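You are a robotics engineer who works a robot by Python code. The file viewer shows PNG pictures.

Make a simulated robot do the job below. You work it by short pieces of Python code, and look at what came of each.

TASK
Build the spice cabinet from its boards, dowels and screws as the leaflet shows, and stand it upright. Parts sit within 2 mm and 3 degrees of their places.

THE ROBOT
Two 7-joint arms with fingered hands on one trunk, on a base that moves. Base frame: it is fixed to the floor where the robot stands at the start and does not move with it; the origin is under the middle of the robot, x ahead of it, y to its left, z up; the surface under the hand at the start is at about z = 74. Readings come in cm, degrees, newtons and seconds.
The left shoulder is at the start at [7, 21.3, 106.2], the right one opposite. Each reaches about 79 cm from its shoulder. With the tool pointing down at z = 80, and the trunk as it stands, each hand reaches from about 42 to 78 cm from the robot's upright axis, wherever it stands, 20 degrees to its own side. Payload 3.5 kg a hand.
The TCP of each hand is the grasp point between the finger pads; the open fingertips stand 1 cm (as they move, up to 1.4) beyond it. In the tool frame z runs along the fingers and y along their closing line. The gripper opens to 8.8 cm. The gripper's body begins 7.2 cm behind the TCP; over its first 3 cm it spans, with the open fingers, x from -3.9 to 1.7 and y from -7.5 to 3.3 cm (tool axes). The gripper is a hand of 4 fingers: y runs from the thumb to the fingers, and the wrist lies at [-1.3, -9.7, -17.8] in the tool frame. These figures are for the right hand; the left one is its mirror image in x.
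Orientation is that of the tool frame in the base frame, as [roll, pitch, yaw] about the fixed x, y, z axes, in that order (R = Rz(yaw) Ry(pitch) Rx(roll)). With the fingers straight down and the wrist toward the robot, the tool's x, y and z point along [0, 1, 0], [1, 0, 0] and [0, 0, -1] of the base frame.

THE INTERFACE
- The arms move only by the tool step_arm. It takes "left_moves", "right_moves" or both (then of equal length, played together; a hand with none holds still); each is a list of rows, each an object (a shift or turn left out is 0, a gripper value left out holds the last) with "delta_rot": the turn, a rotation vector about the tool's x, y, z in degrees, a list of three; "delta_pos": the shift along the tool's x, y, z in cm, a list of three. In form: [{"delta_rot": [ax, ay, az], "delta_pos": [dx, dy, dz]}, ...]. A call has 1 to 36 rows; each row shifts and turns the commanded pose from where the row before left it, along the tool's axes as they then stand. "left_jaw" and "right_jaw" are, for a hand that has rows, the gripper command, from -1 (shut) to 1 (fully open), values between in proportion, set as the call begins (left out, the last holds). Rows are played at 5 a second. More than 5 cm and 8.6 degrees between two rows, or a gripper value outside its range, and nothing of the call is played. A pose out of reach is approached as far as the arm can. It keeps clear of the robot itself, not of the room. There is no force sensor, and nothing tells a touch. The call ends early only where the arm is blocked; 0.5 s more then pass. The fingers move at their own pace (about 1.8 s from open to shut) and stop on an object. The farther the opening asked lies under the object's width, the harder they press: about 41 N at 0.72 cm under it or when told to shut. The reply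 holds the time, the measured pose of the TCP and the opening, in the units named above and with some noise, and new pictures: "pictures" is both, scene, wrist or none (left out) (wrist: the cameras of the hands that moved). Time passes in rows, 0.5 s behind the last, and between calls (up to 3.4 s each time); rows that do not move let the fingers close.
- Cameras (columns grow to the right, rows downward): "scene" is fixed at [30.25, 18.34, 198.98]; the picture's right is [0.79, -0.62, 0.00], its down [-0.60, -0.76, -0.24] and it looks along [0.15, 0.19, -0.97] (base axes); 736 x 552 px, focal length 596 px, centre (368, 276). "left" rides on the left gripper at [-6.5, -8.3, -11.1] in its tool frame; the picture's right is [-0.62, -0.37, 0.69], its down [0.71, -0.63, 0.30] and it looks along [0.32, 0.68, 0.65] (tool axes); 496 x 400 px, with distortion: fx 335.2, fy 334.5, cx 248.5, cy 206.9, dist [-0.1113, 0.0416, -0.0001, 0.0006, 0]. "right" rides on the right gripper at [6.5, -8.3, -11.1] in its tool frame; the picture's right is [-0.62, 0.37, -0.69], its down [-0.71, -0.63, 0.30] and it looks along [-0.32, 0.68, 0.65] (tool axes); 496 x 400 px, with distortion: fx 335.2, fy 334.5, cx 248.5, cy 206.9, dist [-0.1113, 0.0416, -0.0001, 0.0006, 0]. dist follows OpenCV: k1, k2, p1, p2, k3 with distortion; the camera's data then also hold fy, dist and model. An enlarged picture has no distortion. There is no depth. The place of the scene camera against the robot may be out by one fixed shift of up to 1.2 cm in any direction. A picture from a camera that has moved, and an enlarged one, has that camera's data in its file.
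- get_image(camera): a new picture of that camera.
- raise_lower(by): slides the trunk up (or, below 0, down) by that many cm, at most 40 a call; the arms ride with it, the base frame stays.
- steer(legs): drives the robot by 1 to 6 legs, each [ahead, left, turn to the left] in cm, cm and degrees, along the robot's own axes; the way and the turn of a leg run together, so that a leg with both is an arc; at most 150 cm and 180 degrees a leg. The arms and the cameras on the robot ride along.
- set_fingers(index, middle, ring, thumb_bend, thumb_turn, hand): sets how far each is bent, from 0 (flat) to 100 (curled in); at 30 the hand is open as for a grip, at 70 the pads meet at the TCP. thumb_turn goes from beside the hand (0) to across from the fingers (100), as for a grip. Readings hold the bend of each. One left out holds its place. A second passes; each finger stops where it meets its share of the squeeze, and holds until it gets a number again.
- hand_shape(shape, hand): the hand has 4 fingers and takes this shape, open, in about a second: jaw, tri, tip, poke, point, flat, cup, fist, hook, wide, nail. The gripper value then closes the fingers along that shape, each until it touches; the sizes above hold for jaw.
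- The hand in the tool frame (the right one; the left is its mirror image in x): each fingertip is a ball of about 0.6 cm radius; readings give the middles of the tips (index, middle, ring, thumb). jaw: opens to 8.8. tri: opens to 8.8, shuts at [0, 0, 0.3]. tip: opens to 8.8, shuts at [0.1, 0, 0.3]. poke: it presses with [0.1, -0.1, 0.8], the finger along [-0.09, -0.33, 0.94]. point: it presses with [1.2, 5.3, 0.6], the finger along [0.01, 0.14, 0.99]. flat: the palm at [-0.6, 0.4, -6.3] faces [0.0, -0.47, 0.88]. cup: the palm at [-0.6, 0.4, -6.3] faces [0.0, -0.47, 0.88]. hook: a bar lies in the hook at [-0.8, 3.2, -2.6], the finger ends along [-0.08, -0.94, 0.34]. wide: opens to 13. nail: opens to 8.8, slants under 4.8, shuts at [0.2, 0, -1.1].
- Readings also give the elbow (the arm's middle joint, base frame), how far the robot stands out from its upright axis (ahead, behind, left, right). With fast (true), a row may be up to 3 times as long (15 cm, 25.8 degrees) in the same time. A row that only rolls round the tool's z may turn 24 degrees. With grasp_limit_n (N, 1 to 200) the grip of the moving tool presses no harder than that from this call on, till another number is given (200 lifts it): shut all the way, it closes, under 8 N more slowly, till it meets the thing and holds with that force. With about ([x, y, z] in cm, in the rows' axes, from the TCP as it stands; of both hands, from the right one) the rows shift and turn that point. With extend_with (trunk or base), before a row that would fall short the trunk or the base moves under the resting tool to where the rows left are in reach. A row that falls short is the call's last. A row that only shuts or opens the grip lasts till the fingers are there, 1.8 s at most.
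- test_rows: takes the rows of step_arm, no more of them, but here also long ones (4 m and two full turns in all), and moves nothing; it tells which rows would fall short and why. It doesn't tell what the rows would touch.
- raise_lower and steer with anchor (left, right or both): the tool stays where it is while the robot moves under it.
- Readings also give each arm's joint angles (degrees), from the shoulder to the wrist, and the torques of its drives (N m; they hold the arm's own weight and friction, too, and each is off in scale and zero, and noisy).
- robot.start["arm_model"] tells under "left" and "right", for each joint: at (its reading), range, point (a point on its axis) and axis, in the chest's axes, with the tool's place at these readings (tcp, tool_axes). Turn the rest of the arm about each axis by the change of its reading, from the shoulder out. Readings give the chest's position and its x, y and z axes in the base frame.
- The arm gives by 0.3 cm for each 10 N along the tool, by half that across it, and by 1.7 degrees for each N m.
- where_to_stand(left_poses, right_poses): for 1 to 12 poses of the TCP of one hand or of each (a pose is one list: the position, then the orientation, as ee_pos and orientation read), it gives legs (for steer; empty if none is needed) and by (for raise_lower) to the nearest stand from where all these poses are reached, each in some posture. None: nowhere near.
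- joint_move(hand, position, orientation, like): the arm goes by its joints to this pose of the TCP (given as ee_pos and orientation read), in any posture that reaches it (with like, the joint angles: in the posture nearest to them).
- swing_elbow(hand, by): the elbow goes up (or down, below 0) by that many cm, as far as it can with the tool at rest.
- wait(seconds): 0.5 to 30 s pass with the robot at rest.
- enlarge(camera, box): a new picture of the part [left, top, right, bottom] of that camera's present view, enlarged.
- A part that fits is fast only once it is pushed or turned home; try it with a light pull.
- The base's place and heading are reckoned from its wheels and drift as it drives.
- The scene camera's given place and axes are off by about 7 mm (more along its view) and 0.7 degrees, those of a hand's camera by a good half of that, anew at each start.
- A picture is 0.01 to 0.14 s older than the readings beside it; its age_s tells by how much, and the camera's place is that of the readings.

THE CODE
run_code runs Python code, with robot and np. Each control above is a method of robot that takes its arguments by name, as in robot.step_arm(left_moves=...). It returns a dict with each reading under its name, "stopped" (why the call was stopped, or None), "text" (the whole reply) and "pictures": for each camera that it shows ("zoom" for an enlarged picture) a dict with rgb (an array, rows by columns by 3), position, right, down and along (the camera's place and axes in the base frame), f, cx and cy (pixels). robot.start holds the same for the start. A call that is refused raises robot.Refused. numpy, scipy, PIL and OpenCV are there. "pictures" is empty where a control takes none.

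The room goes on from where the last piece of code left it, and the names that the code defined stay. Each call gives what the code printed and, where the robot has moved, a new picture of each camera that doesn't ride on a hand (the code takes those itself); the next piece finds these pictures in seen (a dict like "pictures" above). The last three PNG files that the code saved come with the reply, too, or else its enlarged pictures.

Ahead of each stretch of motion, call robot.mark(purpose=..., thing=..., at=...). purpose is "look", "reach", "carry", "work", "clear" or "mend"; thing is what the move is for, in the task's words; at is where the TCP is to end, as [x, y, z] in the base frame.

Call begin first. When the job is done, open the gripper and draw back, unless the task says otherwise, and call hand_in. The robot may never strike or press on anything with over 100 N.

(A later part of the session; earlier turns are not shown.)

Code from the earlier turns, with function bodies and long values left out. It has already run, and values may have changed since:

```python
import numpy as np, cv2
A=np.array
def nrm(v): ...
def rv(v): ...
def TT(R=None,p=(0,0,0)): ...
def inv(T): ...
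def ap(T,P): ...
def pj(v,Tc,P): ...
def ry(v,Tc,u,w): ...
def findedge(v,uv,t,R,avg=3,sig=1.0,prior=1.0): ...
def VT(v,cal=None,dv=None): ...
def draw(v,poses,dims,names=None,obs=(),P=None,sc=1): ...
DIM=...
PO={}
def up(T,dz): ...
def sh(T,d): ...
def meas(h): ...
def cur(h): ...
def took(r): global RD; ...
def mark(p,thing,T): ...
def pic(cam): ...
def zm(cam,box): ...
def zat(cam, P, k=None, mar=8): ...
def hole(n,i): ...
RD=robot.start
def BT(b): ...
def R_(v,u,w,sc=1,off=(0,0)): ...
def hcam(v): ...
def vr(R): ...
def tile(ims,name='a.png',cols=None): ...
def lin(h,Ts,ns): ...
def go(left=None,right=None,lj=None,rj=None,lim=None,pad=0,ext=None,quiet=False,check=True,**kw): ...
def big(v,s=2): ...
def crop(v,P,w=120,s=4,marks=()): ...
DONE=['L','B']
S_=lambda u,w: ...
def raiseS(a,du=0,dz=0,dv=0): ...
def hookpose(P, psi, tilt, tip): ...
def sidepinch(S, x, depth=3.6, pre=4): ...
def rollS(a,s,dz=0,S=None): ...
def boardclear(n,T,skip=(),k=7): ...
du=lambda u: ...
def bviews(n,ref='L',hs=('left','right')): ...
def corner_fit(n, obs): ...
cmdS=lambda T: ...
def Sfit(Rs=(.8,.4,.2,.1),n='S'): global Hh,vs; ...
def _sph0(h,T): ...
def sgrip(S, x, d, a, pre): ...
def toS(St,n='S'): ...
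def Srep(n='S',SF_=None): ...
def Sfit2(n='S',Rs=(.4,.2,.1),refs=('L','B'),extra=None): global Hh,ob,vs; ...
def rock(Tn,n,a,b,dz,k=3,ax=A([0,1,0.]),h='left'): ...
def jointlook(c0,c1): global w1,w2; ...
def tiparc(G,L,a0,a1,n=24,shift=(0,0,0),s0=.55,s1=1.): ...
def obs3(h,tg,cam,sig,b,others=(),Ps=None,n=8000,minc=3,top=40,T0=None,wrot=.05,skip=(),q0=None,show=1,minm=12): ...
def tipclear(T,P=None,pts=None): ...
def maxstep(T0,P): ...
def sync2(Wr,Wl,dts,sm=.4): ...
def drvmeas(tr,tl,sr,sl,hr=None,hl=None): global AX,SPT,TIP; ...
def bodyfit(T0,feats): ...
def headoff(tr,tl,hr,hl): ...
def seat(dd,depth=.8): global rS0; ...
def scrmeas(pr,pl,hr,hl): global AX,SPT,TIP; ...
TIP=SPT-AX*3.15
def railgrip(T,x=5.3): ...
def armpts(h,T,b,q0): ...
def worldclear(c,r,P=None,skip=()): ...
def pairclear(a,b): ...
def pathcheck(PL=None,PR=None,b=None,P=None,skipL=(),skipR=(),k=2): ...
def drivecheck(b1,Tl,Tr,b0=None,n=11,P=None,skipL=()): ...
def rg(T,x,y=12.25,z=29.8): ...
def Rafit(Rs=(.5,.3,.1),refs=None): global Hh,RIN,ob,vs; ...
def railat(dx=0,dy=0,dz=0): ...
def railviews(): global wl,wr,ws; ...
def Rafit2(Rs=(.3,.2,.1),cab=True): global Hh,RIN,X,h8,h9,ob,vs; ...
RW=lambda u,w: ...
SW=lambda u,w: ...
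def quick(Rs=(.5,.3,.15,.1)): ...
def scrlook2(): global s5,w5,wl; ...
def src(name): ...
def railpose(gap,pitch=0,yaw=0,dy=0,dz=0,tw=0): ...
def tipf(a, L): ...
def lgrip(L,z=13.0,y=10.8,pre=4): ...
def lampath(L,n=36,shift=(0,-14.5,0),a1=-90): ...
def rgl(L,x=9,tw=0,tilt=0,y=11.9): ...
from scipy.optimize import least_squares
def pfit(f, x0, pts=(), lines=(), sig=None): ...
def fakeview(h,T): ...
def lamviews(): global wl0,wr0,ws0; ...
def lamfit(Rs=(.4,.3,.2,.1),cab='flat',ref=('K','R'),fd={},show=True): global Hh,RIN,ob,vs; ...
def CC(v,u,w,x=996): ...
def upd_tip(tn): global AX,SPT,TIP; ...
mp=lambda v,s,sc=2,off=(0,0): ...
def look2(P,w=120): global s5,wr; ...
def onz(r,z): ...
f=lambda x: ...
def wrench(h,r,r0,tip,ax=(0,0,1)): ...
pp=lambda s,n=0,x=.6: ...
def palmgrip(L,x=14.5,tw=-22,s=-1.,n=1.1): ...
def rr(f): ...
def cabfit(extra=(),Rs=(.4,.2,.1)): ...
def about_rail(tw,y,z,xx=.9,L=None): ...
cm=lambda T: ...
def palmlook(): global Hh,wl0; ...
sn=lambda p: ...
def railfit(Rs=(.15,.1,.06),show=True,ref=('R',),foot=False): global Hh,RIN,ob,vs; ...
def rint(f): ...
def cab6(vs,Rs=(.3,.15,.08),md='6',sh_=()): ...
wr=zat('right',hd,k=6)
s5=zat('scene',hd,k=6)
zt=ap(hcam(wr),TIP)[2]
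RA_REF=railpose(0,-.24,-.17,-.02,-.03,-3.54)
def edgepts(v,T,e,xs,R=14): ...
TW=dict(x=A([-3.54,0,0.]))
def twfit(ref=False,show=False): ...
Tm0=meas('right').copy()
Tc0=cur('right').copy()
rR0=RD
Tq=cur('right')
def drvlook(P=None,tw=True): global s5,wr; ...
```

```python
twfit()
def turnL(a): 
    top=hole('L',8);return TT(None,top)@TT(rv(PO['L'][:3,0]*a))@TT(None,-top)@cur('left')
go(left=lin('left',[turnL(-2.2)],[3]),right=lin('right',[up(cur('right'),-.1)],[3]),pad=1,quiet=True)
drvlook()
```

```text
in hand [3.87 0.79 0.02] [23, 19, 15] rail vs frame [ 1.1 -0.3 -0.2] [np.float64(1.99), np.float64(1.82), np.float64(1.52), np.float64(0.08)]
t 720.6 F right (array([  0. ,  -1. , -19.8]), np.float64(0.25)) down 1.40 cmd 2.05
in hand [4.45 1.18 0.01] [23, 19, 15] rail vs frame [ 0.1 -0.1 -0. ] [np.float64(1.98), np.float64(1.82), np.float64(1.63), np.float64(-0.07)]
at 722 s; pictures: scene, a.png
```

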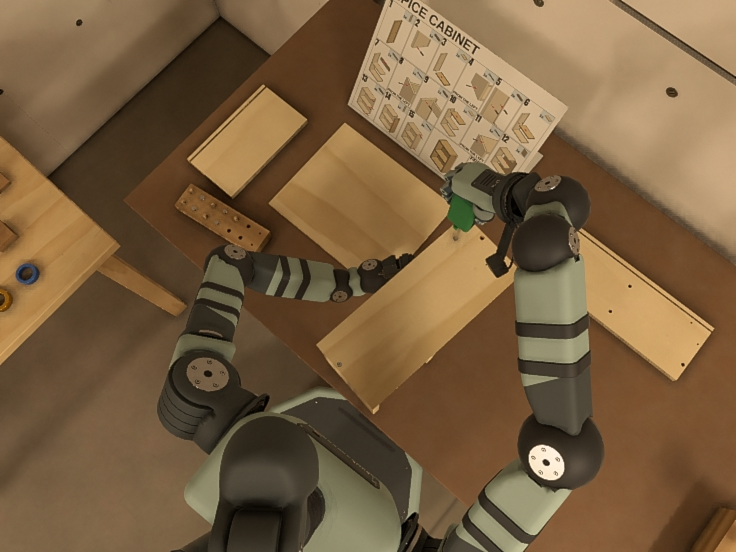

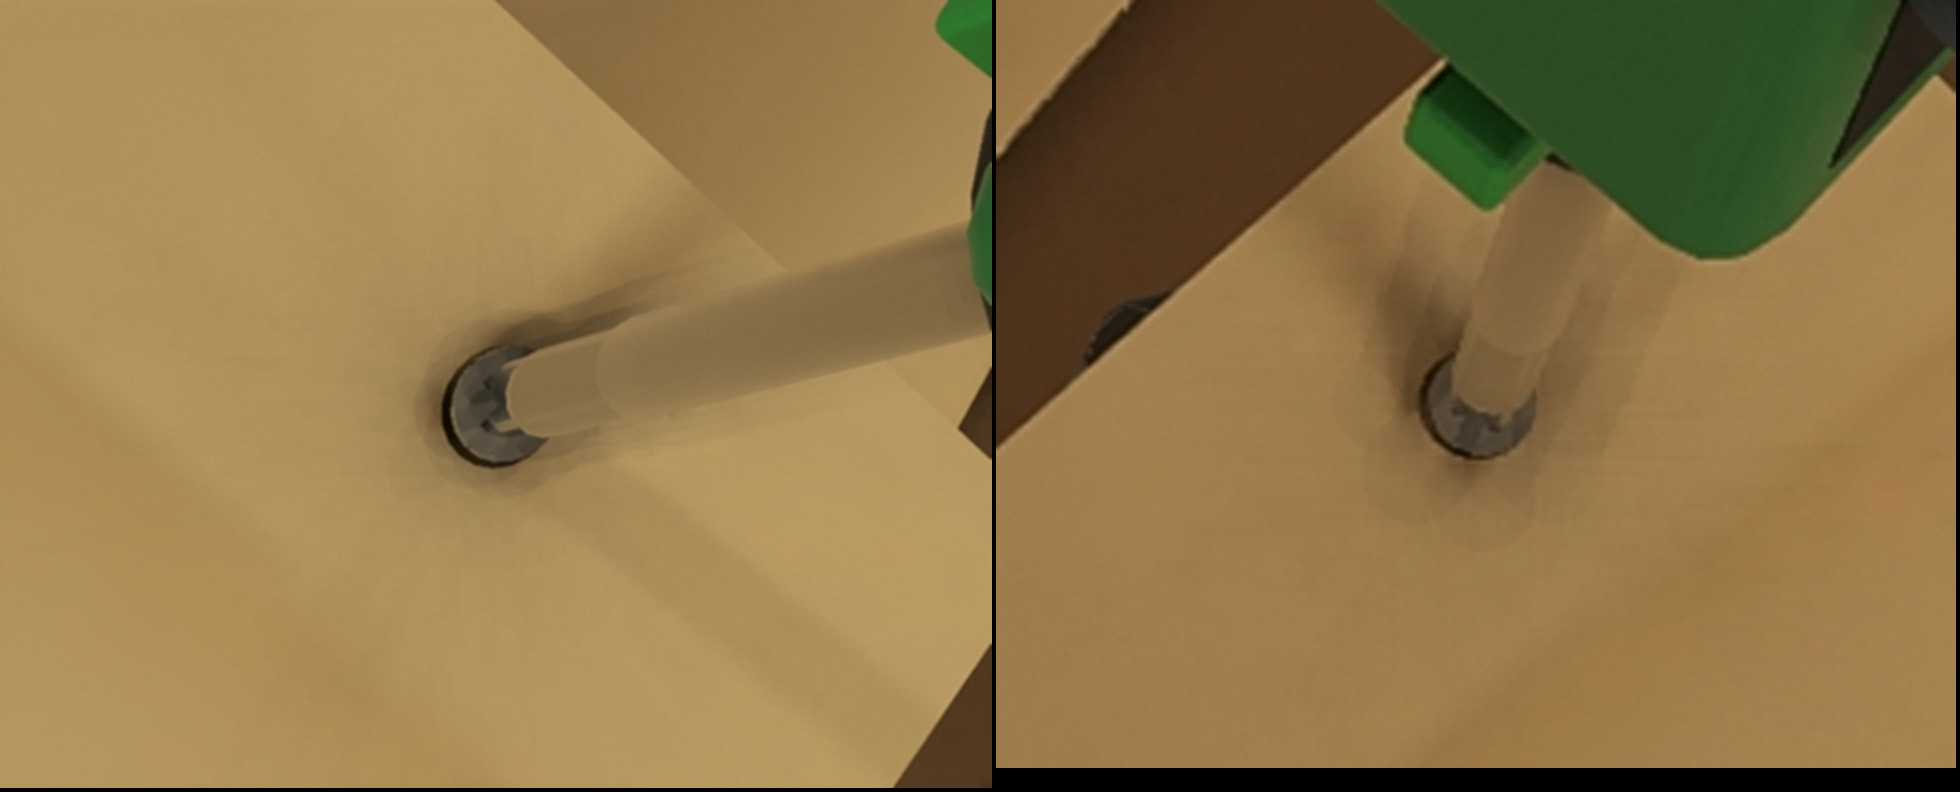

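```python
go(left=lin('left',[turnL(-.7)],[3]),right=lin('right',[up(cur('right'),-.3)],[3]),pad=2,quiet=True)
drvlook()
```

```text
t 723.6 F right (array([  0.6,  -1.1, -21.8]), np.float64(0.31)) down 1.43 cmd 2.35
in hand [ 5.03  0.94 -0.04] [24, 19, 15] rail vs frame [-0.2 -0.3 -0.3] [np.float64(2.03), np.float64(1.76), np.float64(1.58), np.float64(-0.07)]
at 725 s; pictures: scene, a.png
```

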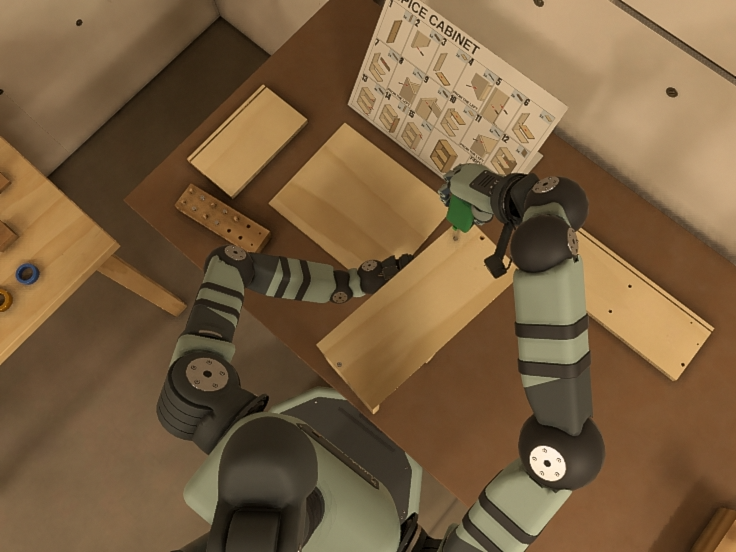

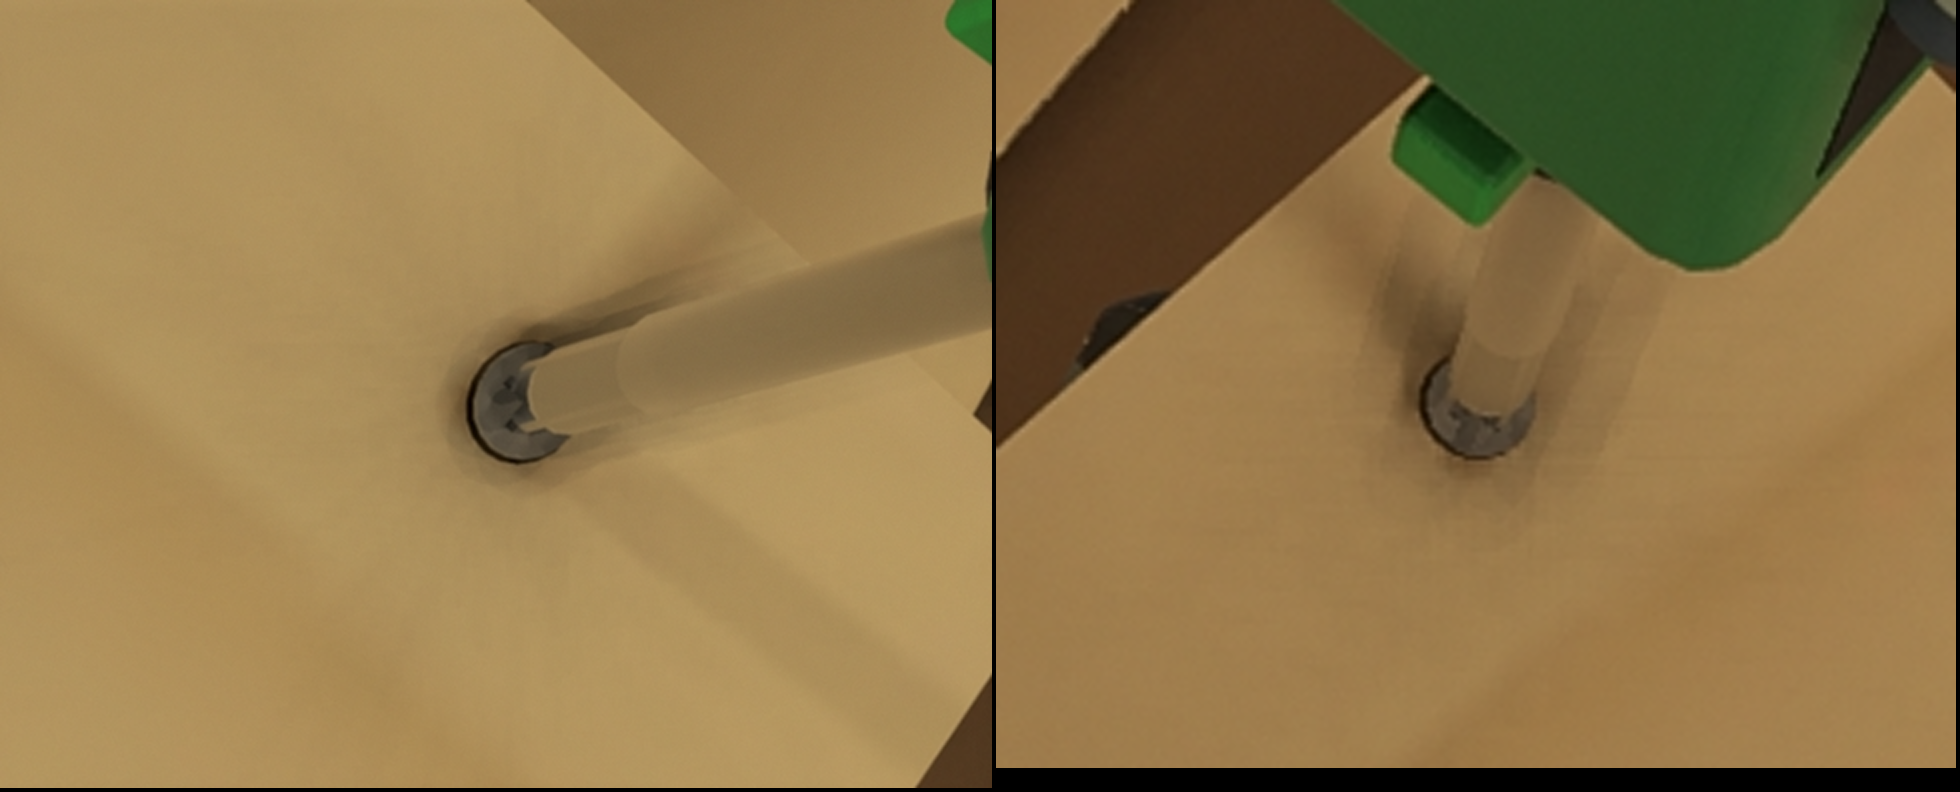

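```python
go(right=lin('right',[sh(cur('right'),[0,.05,-.4])],[4]),pad=3,quiet=True)
drvlook()
```

```text
t 727.0 F right (array([  2.4,  -0.8, -25. ]), np.float64(0.49)) down 1.74 cmd 2.75
in hand [5.25 1.25 0.01] [24, 19, 15] rail vs frame [ 0.2 -0.3 -0.2] [np.float64(1.99), np.float64(1.73), np.float64(1.56), np.float64(-0.07)]
at 729 s; pictures: scene, a.png
```

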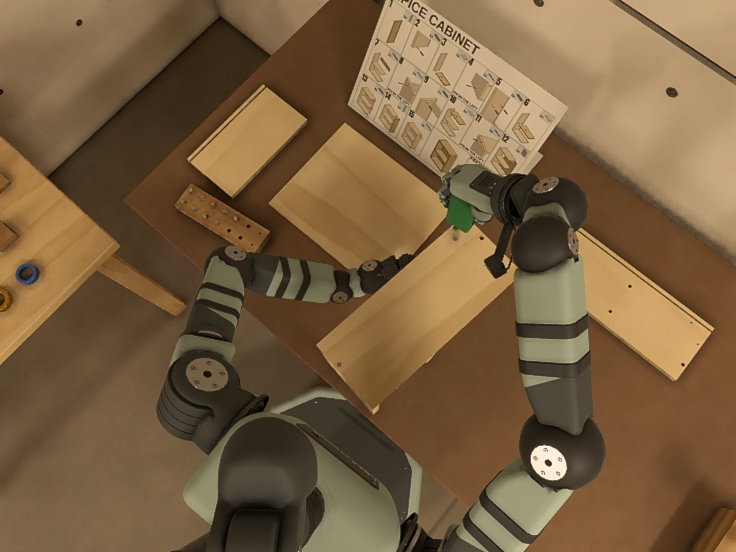

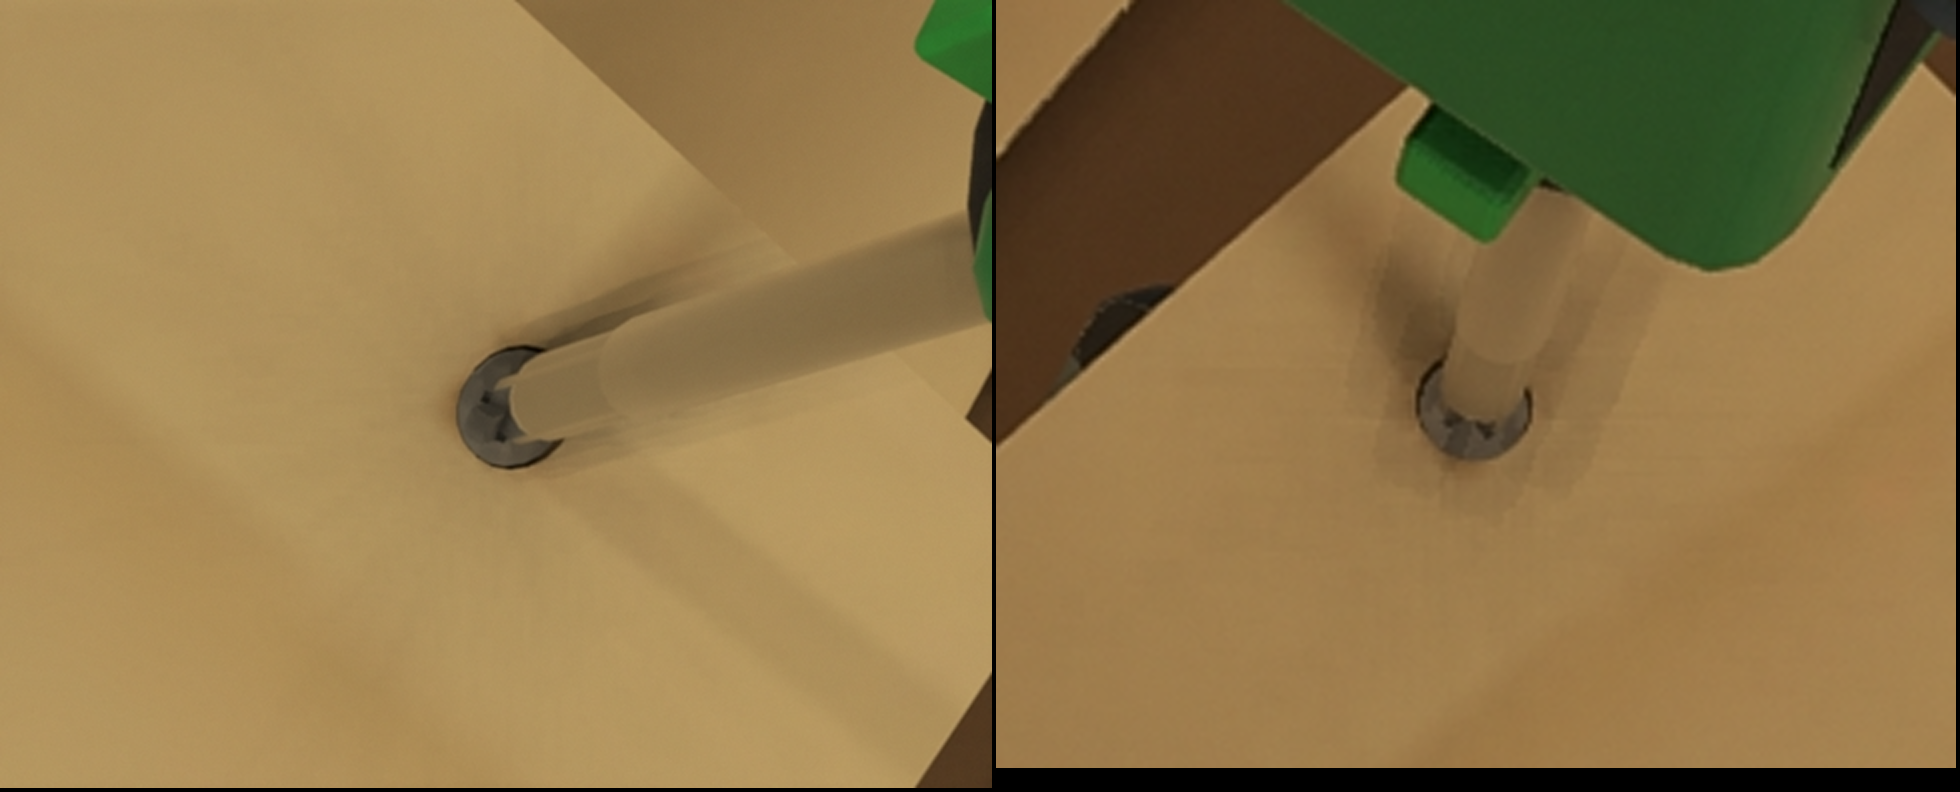

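```python
go(right=lin('right',[sh(cur('right'),[-.05,.03,-.35])],[3]),pad=4,quiet=True)
drvlook();print(RD['right_fingertips'])
```

```text
t 731.3 F right (array([  2.7,  -2. , -26.1]), np.float64(0.64)) down 1.86 cmd 3.10
in hand [5.16 1.04 0.02] [24, 19, 15] rail vs frame [ 0.1 -0.4 -0.4] [np.float64(1.99), np.float64(1.73), np.float64(1.56), np.float64(-0.07)]
[[0.77, 1.99, 0.33], [-0.88, 2.4, 0.41], [-2.34, 2.72, -0.03], [-0.74, -2.44, 0.14]]
at 731 s; pictures: scene, a.png
```

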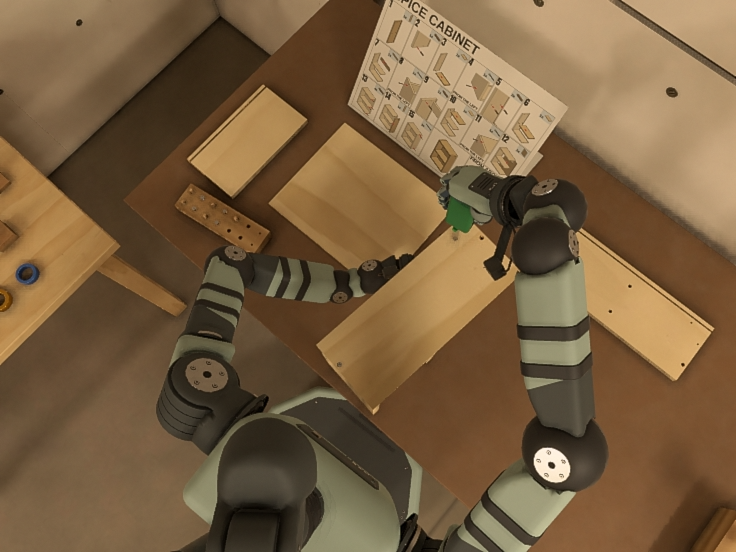

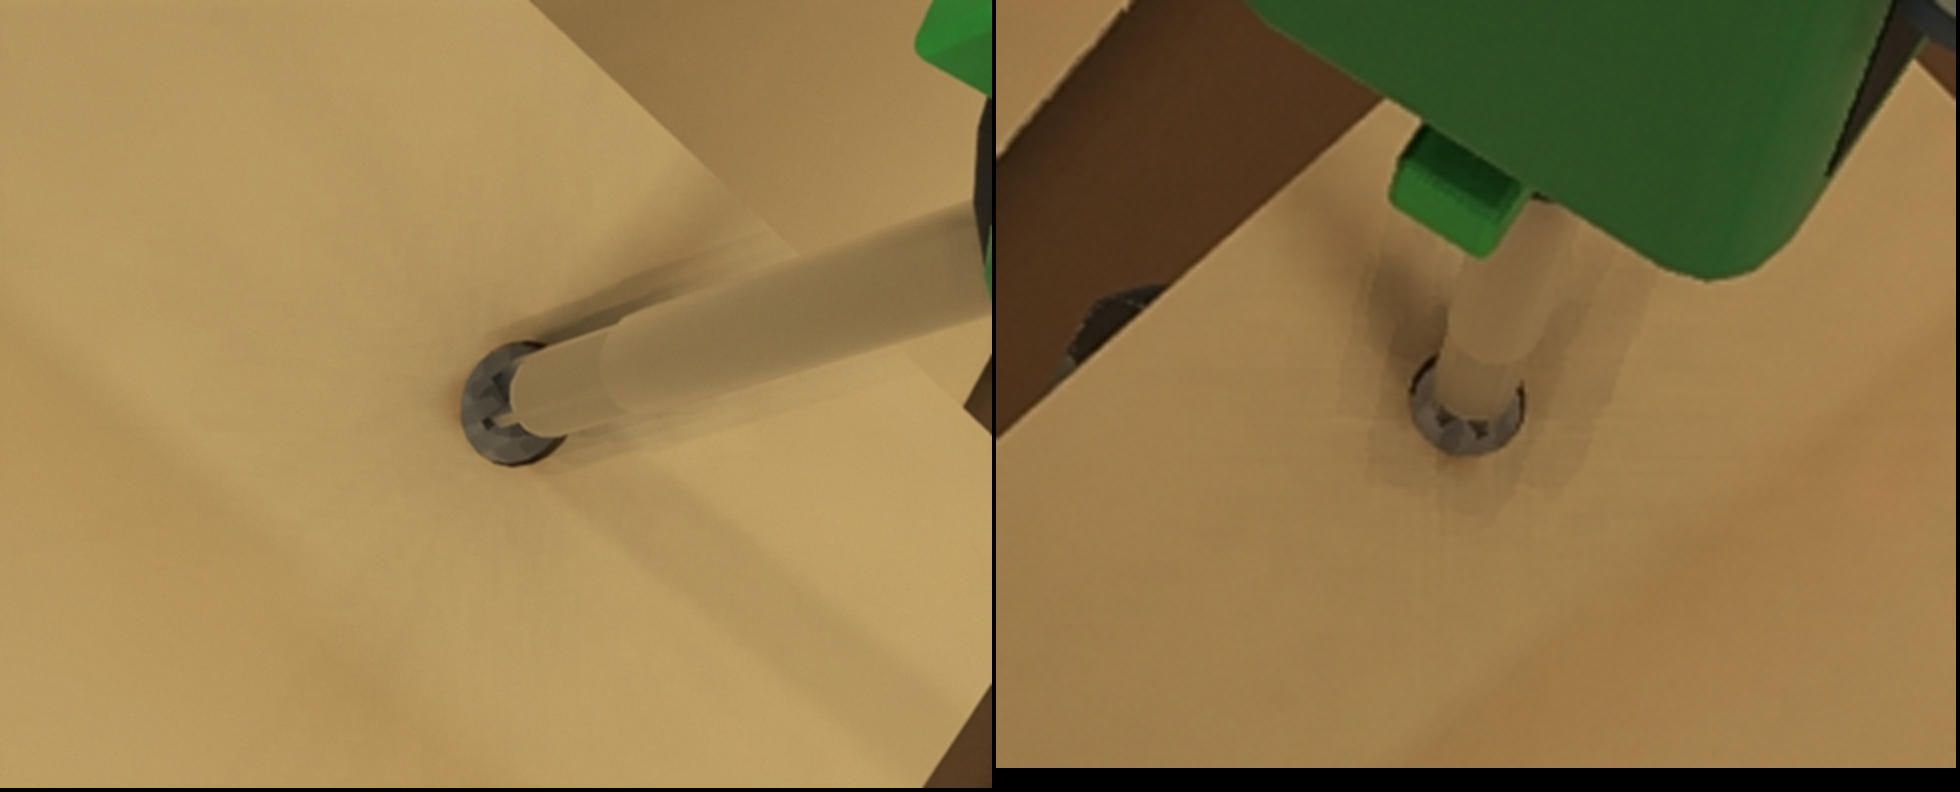

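```python
mark('clear','rail and screw',up(cur('right'),6))
took(robot.set_fingers(index=30,middle=30,ring=30,thumb_turn=0,hand='left'));print([sn(p).tolist() for p in RD['left_fingertips']])
go(right=lin('right',[up(cur('right'),2.5),up(cur('right'),6)],[4,3]),left=lin('left',[cur('left'),cur('left')@TT(None,-pp(0,1.2)+pp(0,0))],[3,4]))
look2(hole('L',9));print([sn(p).tolist() for p in RD['left_fingertips']])
DONE.append('Ra');PO['Ra']=PO['L'].copy()
tile([big(draw(pic('left'),PO,DIM,DONE)),big(zat('scene',ap(PO['L'],[0,9,.75]),k=6),1)],'b.png')
```

```text
[[-0.5, 2.85, 4.29], [0.77, 4.23, 3.96], [2.29, 3.42, 3.83], [-8.36, -0.34, 0.52]]
left t 735 p [69.56 18.48 87.64] dp [ 0.48 -0.05  0.1 ] dr [ 0.19 -0.05 -0.55] open 9.88 q [45, 38, 92, 90, -37, -6, -28] elb [37. 52. 92.]
right t 735 p [ 65.88  22.8  120.99] dp [0.4  0.08 0.16] dr [0.13 0.19 0.2 ] open 2.53 q [138, -5, 64, 39, 54, -72, -92] elb [ 43.  -1. 131.]
[[-0.46, 6.93, 3.57], [0.97, 7.06, 3.74], [2.27, 7.15, 3.41], [-8.4, -0.79, 0.84]]
at 735 s; pictures: scene, a.png, b.png
```

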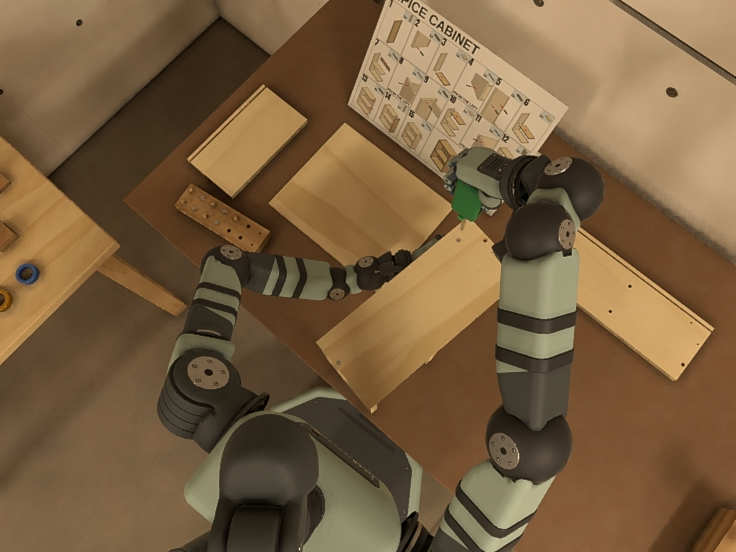

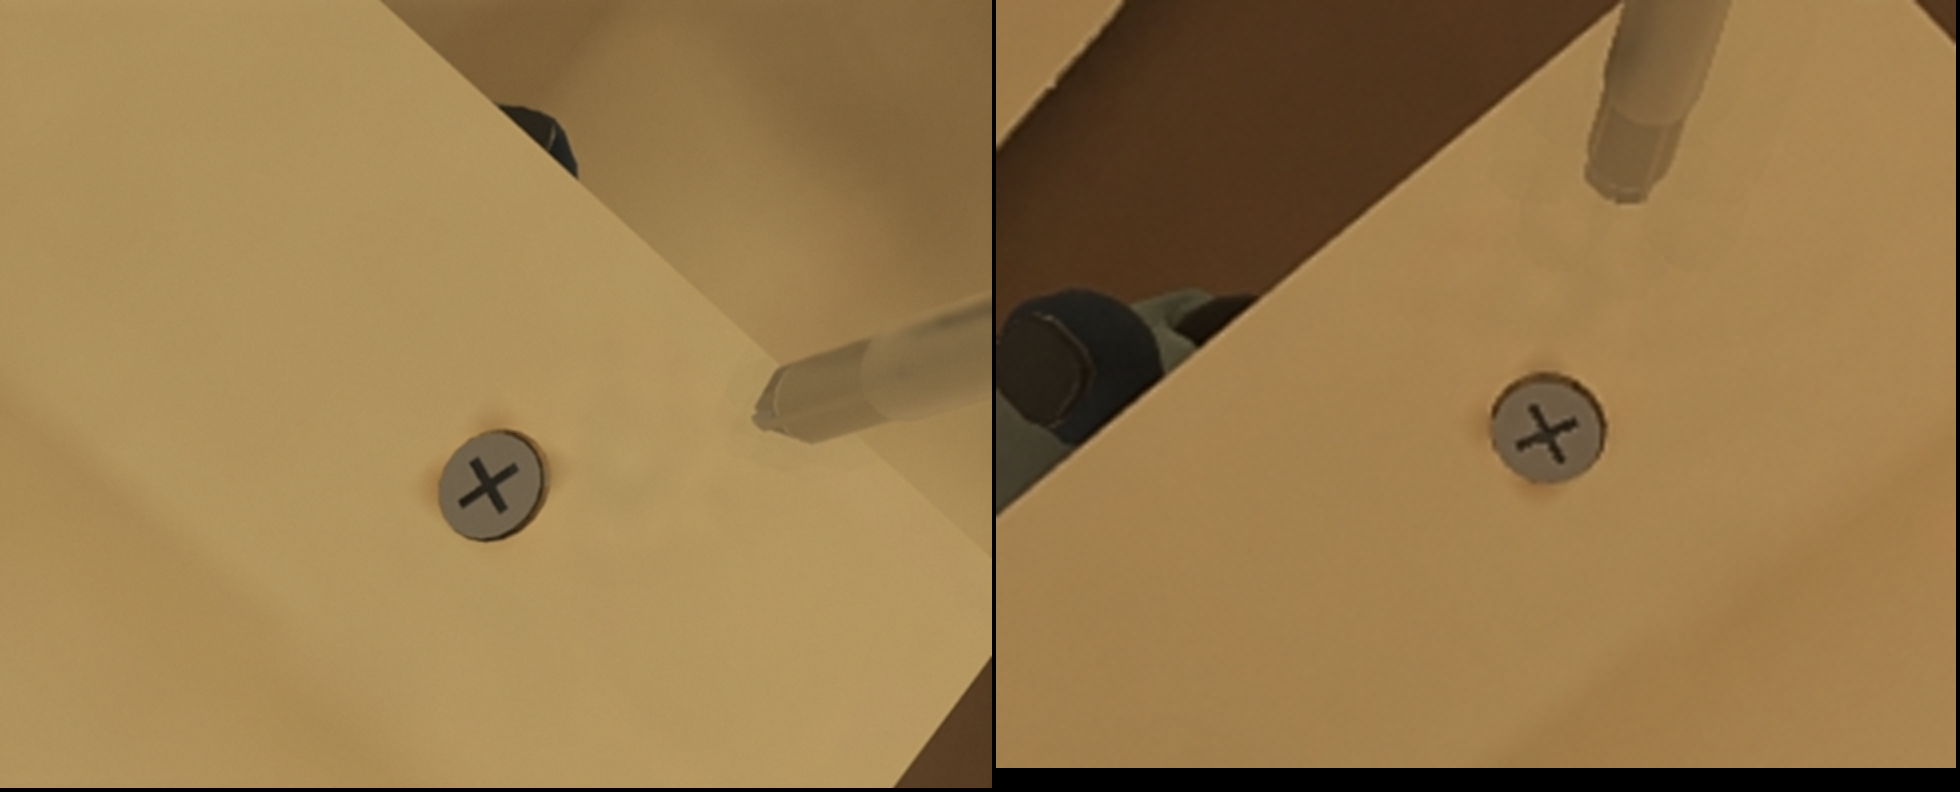

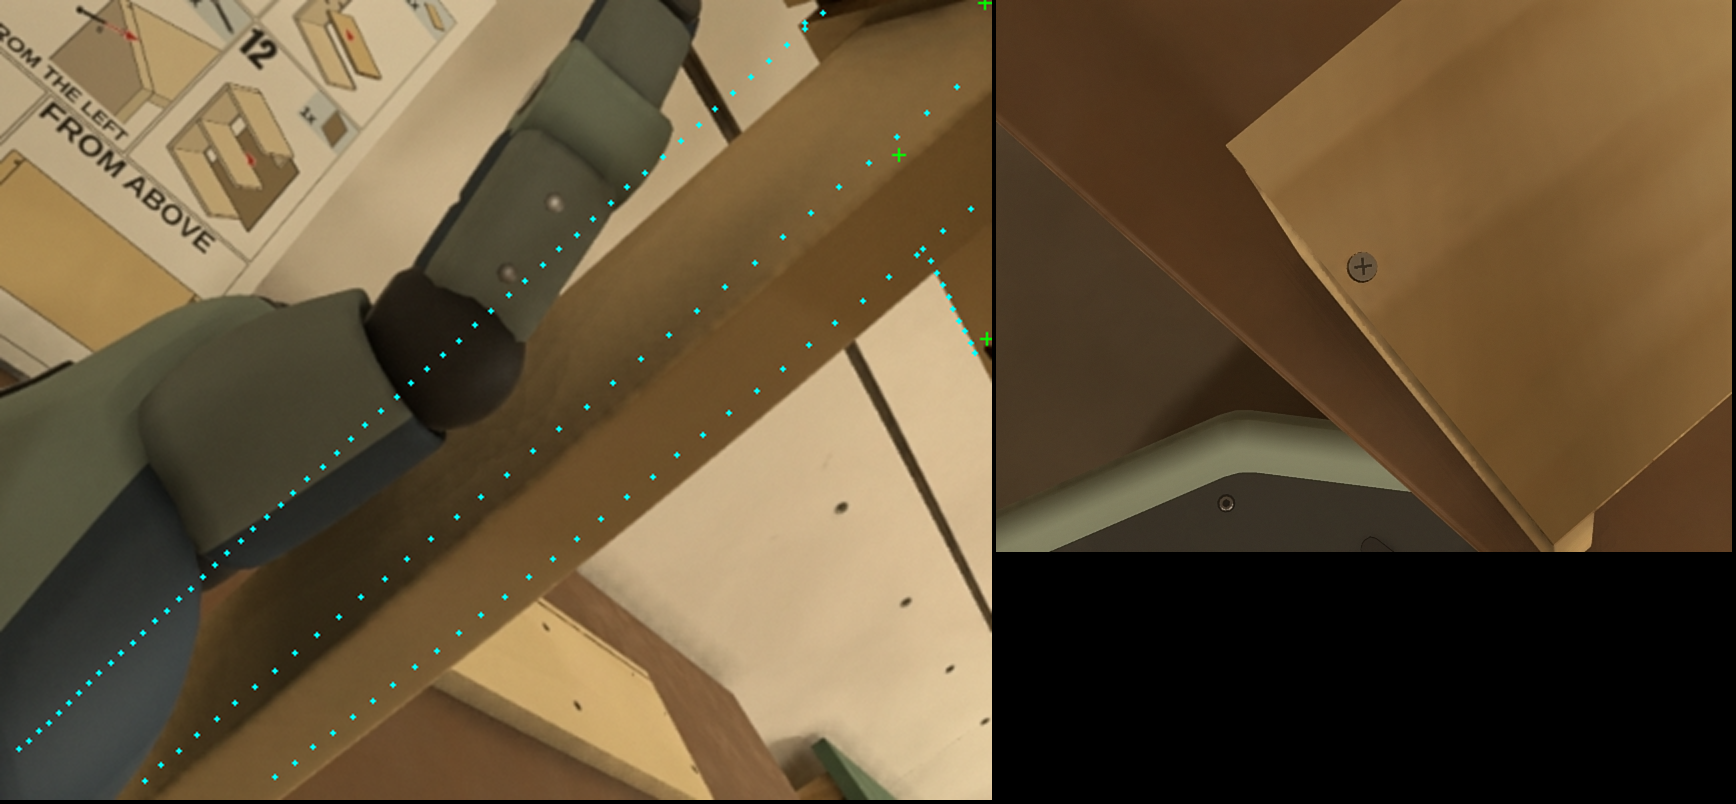

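```python
import inspect
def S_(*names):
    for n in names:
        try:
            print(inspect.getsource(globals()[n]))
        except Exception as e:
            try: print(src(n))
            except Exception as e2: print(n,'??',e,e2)
S_('pic','zm','zat','draw','go','plan','test','traj','lin','sync','sync2','cur','meas','stat','grip','jaw','drive','lift','mark')
```

```text
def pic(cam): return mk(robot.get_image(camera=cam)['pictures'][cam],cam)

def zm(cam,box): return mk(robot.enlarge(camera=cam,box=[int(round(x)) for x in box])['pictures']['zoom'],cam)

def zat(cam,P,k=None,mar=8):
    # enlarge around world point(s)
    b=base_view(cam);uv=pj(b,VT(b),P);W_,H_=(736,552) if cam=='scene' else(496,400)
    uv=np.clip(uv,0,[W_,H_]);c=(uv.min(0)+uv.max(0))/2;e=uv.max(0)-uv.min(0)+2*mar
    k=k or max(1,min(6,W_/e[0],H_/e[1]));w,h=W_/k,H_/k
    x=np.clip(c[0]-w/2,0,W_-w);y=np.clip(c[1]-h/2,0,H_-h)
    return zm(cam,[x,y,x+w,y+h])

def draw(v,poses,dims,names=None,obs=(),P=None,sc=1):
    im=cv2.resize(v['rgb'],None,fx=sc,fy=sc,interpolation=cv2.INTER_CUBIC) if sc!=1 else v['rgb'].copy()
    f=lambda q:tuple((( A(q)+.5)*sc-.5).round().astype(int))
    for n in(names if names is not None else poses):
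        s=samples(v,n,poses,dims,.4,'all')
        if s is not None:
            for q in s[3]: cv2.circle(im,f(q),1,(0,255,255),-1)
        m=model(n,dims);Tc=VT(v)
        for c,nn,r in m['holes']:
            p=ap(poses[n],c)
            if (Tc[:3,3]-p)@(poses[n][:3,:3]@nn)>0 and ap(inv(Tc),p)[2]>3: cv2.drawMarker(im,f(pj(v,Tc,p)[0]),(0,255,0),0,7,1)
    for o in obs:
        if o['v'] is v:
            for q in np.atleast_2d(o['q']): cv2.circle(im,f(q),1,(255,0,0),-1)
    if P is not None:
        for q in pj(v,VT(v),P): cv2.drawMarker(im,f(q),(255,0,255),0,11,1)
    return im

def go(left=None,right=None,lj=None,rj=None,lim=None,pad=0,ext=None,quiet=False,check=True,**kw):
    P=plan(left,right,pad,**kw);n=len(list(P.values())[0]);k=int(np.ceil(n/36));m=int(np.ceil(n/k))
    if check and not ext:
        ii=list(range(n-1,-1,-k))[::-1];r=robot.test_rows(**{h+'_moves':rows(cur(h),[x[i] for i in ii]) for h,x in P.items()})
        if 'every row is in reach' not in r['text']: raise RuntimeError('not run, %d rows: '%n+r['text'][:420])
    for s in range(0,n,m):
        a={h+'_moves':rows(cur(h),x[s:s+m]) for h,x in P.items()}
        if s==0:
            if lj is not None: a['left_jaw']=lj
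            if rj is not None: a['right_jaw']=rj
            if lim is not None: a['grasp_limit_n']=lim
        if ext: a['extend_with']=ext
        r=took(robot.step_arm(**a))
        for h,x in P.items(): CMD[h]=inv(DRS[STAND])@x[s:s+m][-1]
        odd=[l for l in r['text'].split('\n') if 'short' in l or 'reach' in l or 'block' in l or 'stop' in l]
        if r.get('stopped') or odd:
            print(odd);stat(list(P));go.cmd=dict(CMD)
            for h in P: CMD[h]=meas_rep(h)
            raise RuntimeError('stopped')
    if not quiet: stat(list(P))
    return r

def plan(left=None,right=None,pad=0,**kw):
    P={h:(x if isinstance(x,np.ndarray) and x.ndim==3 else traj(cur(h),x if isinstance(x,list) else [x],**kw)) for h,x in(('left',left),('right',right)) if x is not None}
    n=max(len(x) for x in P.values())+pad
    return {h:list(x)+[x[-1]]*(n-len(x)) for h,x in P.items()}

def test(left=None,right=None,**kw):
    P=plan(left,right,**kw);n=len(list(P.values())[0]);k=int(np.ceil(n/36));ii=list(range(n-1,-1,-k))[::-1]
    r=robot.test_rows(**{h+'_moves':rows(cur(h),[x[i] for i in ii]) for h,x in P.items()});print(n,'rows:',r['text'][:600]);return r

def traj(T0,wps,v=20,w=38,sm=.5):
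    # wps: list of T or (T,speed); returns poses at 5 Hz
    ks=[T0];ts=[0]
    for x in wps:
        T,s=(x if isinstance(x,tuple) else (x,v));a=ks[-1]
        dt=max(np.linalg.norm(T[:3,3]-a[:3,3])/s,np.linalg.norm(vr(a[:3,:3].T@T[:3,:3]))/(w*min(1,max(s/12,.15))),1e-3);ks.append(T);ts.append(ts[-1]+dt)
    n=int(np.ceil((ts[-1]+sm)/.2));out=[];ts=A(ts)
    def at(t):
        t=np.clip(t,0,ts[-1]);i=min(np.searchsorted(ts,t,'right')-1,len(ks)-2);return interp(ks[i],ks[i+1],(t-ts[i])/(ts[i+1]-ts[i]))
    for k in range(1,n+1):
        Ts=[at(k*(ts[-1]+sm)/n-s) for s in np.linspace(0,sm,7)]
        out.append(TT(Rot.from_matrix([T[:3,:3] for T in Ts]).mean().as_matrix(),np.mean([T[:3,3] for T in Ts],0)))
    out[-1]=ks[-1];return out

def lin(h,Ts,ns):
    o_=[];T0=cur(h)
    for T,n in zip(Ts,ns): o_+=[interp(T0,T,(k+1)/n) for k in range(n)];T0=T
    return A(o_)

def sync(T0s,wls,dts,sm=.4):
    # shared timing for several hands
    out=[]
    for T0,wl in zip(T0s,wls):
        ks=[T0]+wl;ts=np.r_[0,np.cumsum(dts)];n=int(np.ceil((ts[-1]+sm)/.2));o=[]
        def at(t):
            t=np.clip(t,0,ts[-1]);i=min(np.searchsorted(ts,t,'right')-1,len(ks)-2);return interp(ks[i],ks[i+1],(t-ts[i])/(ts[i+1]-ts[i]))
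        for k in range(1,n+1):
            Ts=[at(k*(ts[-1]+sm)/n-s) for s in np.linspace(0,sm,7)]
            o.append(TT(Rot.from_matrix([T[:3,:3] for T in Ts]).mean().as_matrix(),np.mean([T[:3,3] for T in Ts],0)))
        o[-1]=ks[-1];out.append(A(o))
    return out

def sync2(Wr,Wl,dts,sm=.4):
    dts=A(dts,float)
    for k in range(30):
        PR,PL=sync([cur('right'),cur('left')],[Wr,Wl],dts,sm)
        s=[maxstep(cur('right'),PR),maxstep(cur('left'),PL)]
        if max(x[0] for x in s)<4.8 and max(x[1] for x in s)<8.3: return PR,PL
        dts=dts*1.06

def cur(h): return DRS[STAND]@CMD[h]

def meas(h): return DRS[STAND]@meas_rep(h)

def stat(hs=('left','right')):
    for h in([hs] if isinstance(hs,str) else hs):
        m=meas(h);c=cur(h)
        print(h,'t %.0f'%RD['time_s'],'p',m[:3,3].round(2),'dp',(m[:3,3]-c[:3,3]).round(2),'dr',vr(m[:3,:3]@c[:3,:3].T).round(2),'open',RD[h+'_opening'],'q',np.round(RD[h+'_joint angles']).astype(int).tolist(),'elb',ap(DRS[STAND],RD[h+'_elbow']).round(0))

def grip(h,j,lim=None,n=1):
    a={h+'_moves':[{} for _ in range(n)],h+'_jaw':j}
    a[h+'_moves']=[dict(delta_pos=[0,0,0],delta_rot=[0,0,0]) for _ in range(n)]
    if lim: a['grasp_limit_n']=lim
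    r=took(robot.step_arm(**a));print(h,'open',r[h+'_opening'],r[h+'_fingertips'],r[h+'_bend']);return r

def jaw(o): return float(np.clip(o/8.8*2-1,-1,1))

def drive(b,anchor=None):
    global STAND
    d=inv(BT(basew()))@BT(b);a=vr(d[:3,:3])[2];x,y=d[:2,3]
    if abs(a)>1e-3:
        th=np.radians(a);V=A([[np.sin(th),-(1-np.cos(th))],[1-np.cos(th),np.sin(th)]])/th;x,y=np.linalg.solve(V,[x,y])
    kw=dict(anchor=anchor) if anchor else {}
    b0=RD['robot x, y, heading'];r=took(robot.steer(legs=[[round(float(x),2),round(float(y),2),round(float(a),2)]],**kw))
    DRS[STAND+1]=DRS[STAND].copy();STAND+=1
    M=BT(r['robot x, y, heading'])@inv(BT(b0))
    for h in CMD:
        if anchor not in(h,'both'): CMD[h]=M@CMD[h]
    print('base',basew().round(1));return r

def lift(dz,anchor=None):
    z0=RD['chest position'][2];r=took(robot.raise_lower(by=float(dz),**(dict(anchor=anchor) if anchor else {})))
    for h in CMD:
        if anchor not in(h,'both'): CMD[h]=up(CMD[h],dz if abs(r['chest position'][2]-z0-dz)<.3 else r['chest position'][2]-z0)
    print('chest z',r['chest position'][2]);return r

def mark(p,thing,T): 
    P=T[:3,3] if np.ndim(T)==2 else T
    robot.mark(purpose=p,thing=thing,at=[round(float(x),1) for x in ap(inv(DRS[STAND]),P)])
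at 735 s; pictures: none, as the robot has not moved
```

```python
S_('cabfit','cab6','lamfit','flatten','setcab','withcab','cabT','bgrip','lgrip','tipc','tipf','tiparc','lampath','pathcheck','drivecheck','pre_drive','worldclear','pairclear','armpts','relocate','reshot')
```

```text
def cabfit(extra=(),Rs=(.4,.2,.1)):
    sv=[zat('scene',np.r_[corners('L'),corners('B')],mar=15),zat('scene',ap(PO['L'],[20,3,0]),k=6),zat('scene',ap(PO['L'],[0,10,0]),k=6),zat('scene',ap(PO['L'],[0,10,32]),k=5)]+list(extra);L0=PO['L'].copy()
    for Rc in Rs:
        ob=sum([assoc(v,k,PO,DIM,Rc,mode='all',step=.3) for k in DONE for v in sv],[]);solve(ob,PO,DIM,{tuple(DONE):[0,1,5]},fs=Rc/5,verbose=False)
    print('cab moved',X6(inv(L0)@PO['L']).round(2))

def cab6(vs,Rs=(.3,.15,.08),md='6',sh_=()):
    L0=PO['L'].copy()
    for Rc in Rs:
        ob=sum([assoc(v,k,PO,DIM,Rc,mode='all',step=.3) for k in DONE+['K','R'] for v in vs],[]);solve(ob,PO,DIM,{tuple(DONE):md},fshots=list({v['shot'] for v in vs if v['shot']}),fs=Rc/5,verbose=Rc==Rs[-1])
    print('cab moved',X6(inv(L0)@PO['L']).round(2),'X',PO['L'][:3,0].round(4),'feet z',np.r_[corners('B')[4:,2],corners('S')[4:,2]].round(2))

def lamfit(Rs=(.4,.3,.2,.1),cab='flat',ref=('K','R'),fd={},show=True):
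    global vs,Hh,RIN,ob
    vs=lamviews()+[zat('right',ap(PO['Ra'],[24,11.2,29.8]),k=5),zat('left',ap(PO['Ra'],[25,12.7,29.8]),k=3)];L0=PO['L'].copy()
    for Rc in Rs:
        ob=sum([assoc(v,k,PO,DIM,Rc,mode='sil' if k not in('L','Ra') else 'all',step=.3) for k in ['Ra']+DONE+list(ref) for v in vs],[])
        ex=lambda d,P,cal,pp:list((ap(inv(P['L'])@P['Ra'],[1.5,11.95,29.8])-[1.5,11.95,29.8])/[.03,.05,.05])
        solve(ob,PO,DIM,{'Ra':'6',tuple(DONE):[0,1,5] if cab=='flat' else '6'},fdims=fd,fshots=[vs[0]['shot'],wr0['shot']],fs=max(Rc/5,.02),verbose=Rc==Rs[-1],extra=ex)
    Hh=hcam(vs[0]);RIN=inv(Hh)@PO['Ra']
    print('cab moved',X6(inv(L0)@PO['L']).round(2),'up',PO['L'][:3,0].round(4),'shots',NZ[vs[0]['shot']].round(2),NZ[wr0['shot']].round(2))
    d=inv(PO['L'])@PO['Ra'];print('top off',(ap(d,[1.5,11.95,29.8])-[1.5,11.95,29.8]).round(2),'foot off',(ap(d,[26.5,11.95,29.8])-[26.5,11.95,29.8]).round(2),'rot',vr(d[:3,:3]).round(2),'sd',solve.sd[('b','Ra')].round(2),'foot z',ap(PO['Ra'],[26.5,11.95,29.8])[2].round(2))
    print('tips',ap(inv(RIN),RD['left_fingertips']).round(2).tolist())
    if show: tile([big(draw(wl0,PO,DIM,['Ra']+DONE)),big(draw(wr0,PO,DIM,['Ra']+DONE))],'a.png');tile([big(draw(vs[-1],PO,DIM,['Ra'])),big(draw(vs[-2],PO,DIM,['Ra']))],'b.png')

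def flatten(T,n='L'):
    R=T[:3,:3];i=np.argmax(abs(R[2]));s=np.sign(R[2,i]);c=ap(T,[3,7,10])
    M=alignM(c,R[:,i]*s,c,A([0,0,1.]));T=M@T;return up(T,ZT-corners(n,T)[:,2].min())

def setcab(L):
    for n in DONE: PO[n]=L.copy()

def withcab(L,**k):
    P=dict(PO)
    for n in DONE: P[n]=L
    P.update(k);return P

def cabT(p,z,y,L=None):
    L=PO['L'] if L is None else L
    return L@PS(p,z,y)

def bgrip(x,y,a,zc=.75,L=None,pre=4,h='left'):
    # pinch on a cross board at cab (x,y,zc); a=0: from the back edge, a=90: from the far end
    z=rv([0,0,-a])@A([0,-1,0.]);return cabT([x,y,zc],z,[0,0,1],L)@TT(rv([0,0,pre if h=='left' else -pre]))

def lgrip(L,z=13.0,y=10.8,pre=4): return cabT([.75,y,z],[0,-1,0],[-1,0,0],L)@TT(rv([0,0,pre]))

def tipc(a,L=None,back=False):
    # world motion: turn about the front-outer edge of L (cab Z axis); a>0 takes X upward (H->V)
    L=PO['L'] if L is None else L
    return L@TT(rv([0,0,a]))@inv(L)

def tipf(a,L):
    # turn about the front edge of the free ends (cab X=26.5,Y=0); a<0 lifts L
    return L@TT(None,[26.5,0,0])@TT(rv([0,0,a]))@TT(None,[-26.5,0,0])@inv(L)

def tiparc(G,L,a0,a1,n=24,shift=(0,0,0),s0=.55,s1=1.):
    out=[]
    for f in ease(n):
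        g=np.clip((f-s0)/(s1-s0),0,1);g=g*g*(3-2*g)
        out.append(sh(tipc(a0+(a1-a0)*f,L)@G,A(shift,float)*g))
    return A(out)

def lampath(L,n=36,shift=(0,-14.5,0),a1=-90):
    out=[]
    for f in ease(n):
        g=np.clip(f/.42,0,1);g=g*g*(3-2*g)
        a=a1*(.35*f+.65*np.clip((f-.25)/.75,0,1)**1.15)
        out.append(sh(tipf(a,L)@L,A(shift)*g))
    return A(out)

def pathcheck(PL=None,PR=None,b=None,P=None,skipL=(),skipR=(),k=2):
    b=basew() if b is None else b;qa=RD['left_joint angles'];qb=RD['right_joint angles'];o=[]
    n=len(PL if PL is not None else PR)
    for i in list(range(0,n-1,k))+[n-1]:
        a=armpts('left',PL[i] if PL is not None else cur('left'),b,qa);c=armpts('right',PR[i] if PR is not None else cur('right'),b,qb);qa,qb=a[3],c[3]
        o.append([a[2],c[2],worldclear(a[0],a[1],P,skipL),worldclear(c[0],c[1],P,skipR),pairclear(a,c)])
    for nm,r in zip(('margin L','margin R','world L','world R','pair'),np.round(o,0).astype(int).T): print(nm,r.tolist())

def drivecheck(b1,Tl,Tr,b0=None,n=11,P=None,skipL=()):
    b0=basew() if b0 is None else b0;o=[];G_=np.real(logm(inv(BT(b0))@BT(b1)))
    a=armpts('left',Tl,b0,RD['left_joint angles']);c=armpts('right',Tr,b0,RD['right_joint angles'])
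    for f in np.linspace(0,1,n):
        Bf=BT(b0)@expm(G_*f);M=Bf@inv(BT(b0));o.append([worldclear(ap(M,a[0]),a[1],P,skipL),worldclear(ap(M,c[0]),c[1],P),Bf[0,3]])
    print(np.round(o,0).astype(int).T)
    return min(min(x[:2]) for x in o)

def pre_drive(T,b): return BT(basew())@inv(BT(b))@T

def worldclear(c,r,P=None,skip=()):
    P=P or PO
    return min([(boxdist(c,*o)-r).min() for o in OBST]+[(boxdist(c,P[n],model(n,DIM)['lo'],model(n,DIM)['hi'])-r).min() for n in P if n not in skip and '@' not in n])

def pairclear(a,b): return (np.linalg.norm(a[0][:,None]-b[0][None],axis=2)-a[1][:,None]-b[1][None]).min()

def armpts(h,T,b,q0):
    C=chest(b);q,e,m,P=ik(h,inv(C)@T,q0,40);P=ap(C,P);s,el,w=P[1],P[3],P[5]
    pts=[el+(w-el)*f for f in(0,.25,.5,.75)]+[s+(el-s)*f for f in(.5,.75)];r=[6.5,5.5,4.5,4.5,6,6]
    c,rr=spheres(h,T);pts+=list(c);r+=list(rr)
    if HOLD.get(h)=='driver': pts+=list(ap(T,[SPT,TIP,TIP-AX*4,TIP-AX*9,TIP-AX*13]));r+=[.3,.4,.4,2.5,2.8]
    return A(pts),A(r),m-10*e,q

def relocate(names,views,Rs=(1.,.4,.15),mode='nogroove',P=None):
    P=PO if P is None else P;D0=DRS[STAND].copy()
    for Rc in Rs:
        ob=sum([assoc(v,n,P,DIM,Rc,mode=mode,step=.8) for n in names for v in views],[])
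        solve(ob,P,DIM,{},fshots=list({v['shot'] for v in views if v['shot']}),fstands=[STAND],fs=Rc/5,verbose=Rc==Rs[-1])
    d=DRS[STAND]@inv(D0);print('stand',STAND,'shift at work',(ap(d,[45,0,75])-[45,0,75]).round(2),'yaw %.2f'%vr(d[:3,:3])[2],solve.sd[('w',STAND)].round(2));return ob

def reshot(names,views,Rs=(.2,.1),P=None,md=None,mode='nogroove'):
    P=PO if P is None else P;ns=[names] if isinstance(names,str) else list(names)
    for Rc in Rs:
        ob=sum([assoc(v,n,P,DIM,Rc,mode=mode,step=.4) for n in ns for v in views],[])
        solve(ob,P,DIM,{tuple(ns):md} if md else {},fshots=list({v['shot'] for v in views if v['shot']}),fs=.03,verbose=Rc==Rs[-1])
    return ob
at 735 s; pictures: none, as the robot has not moved
```

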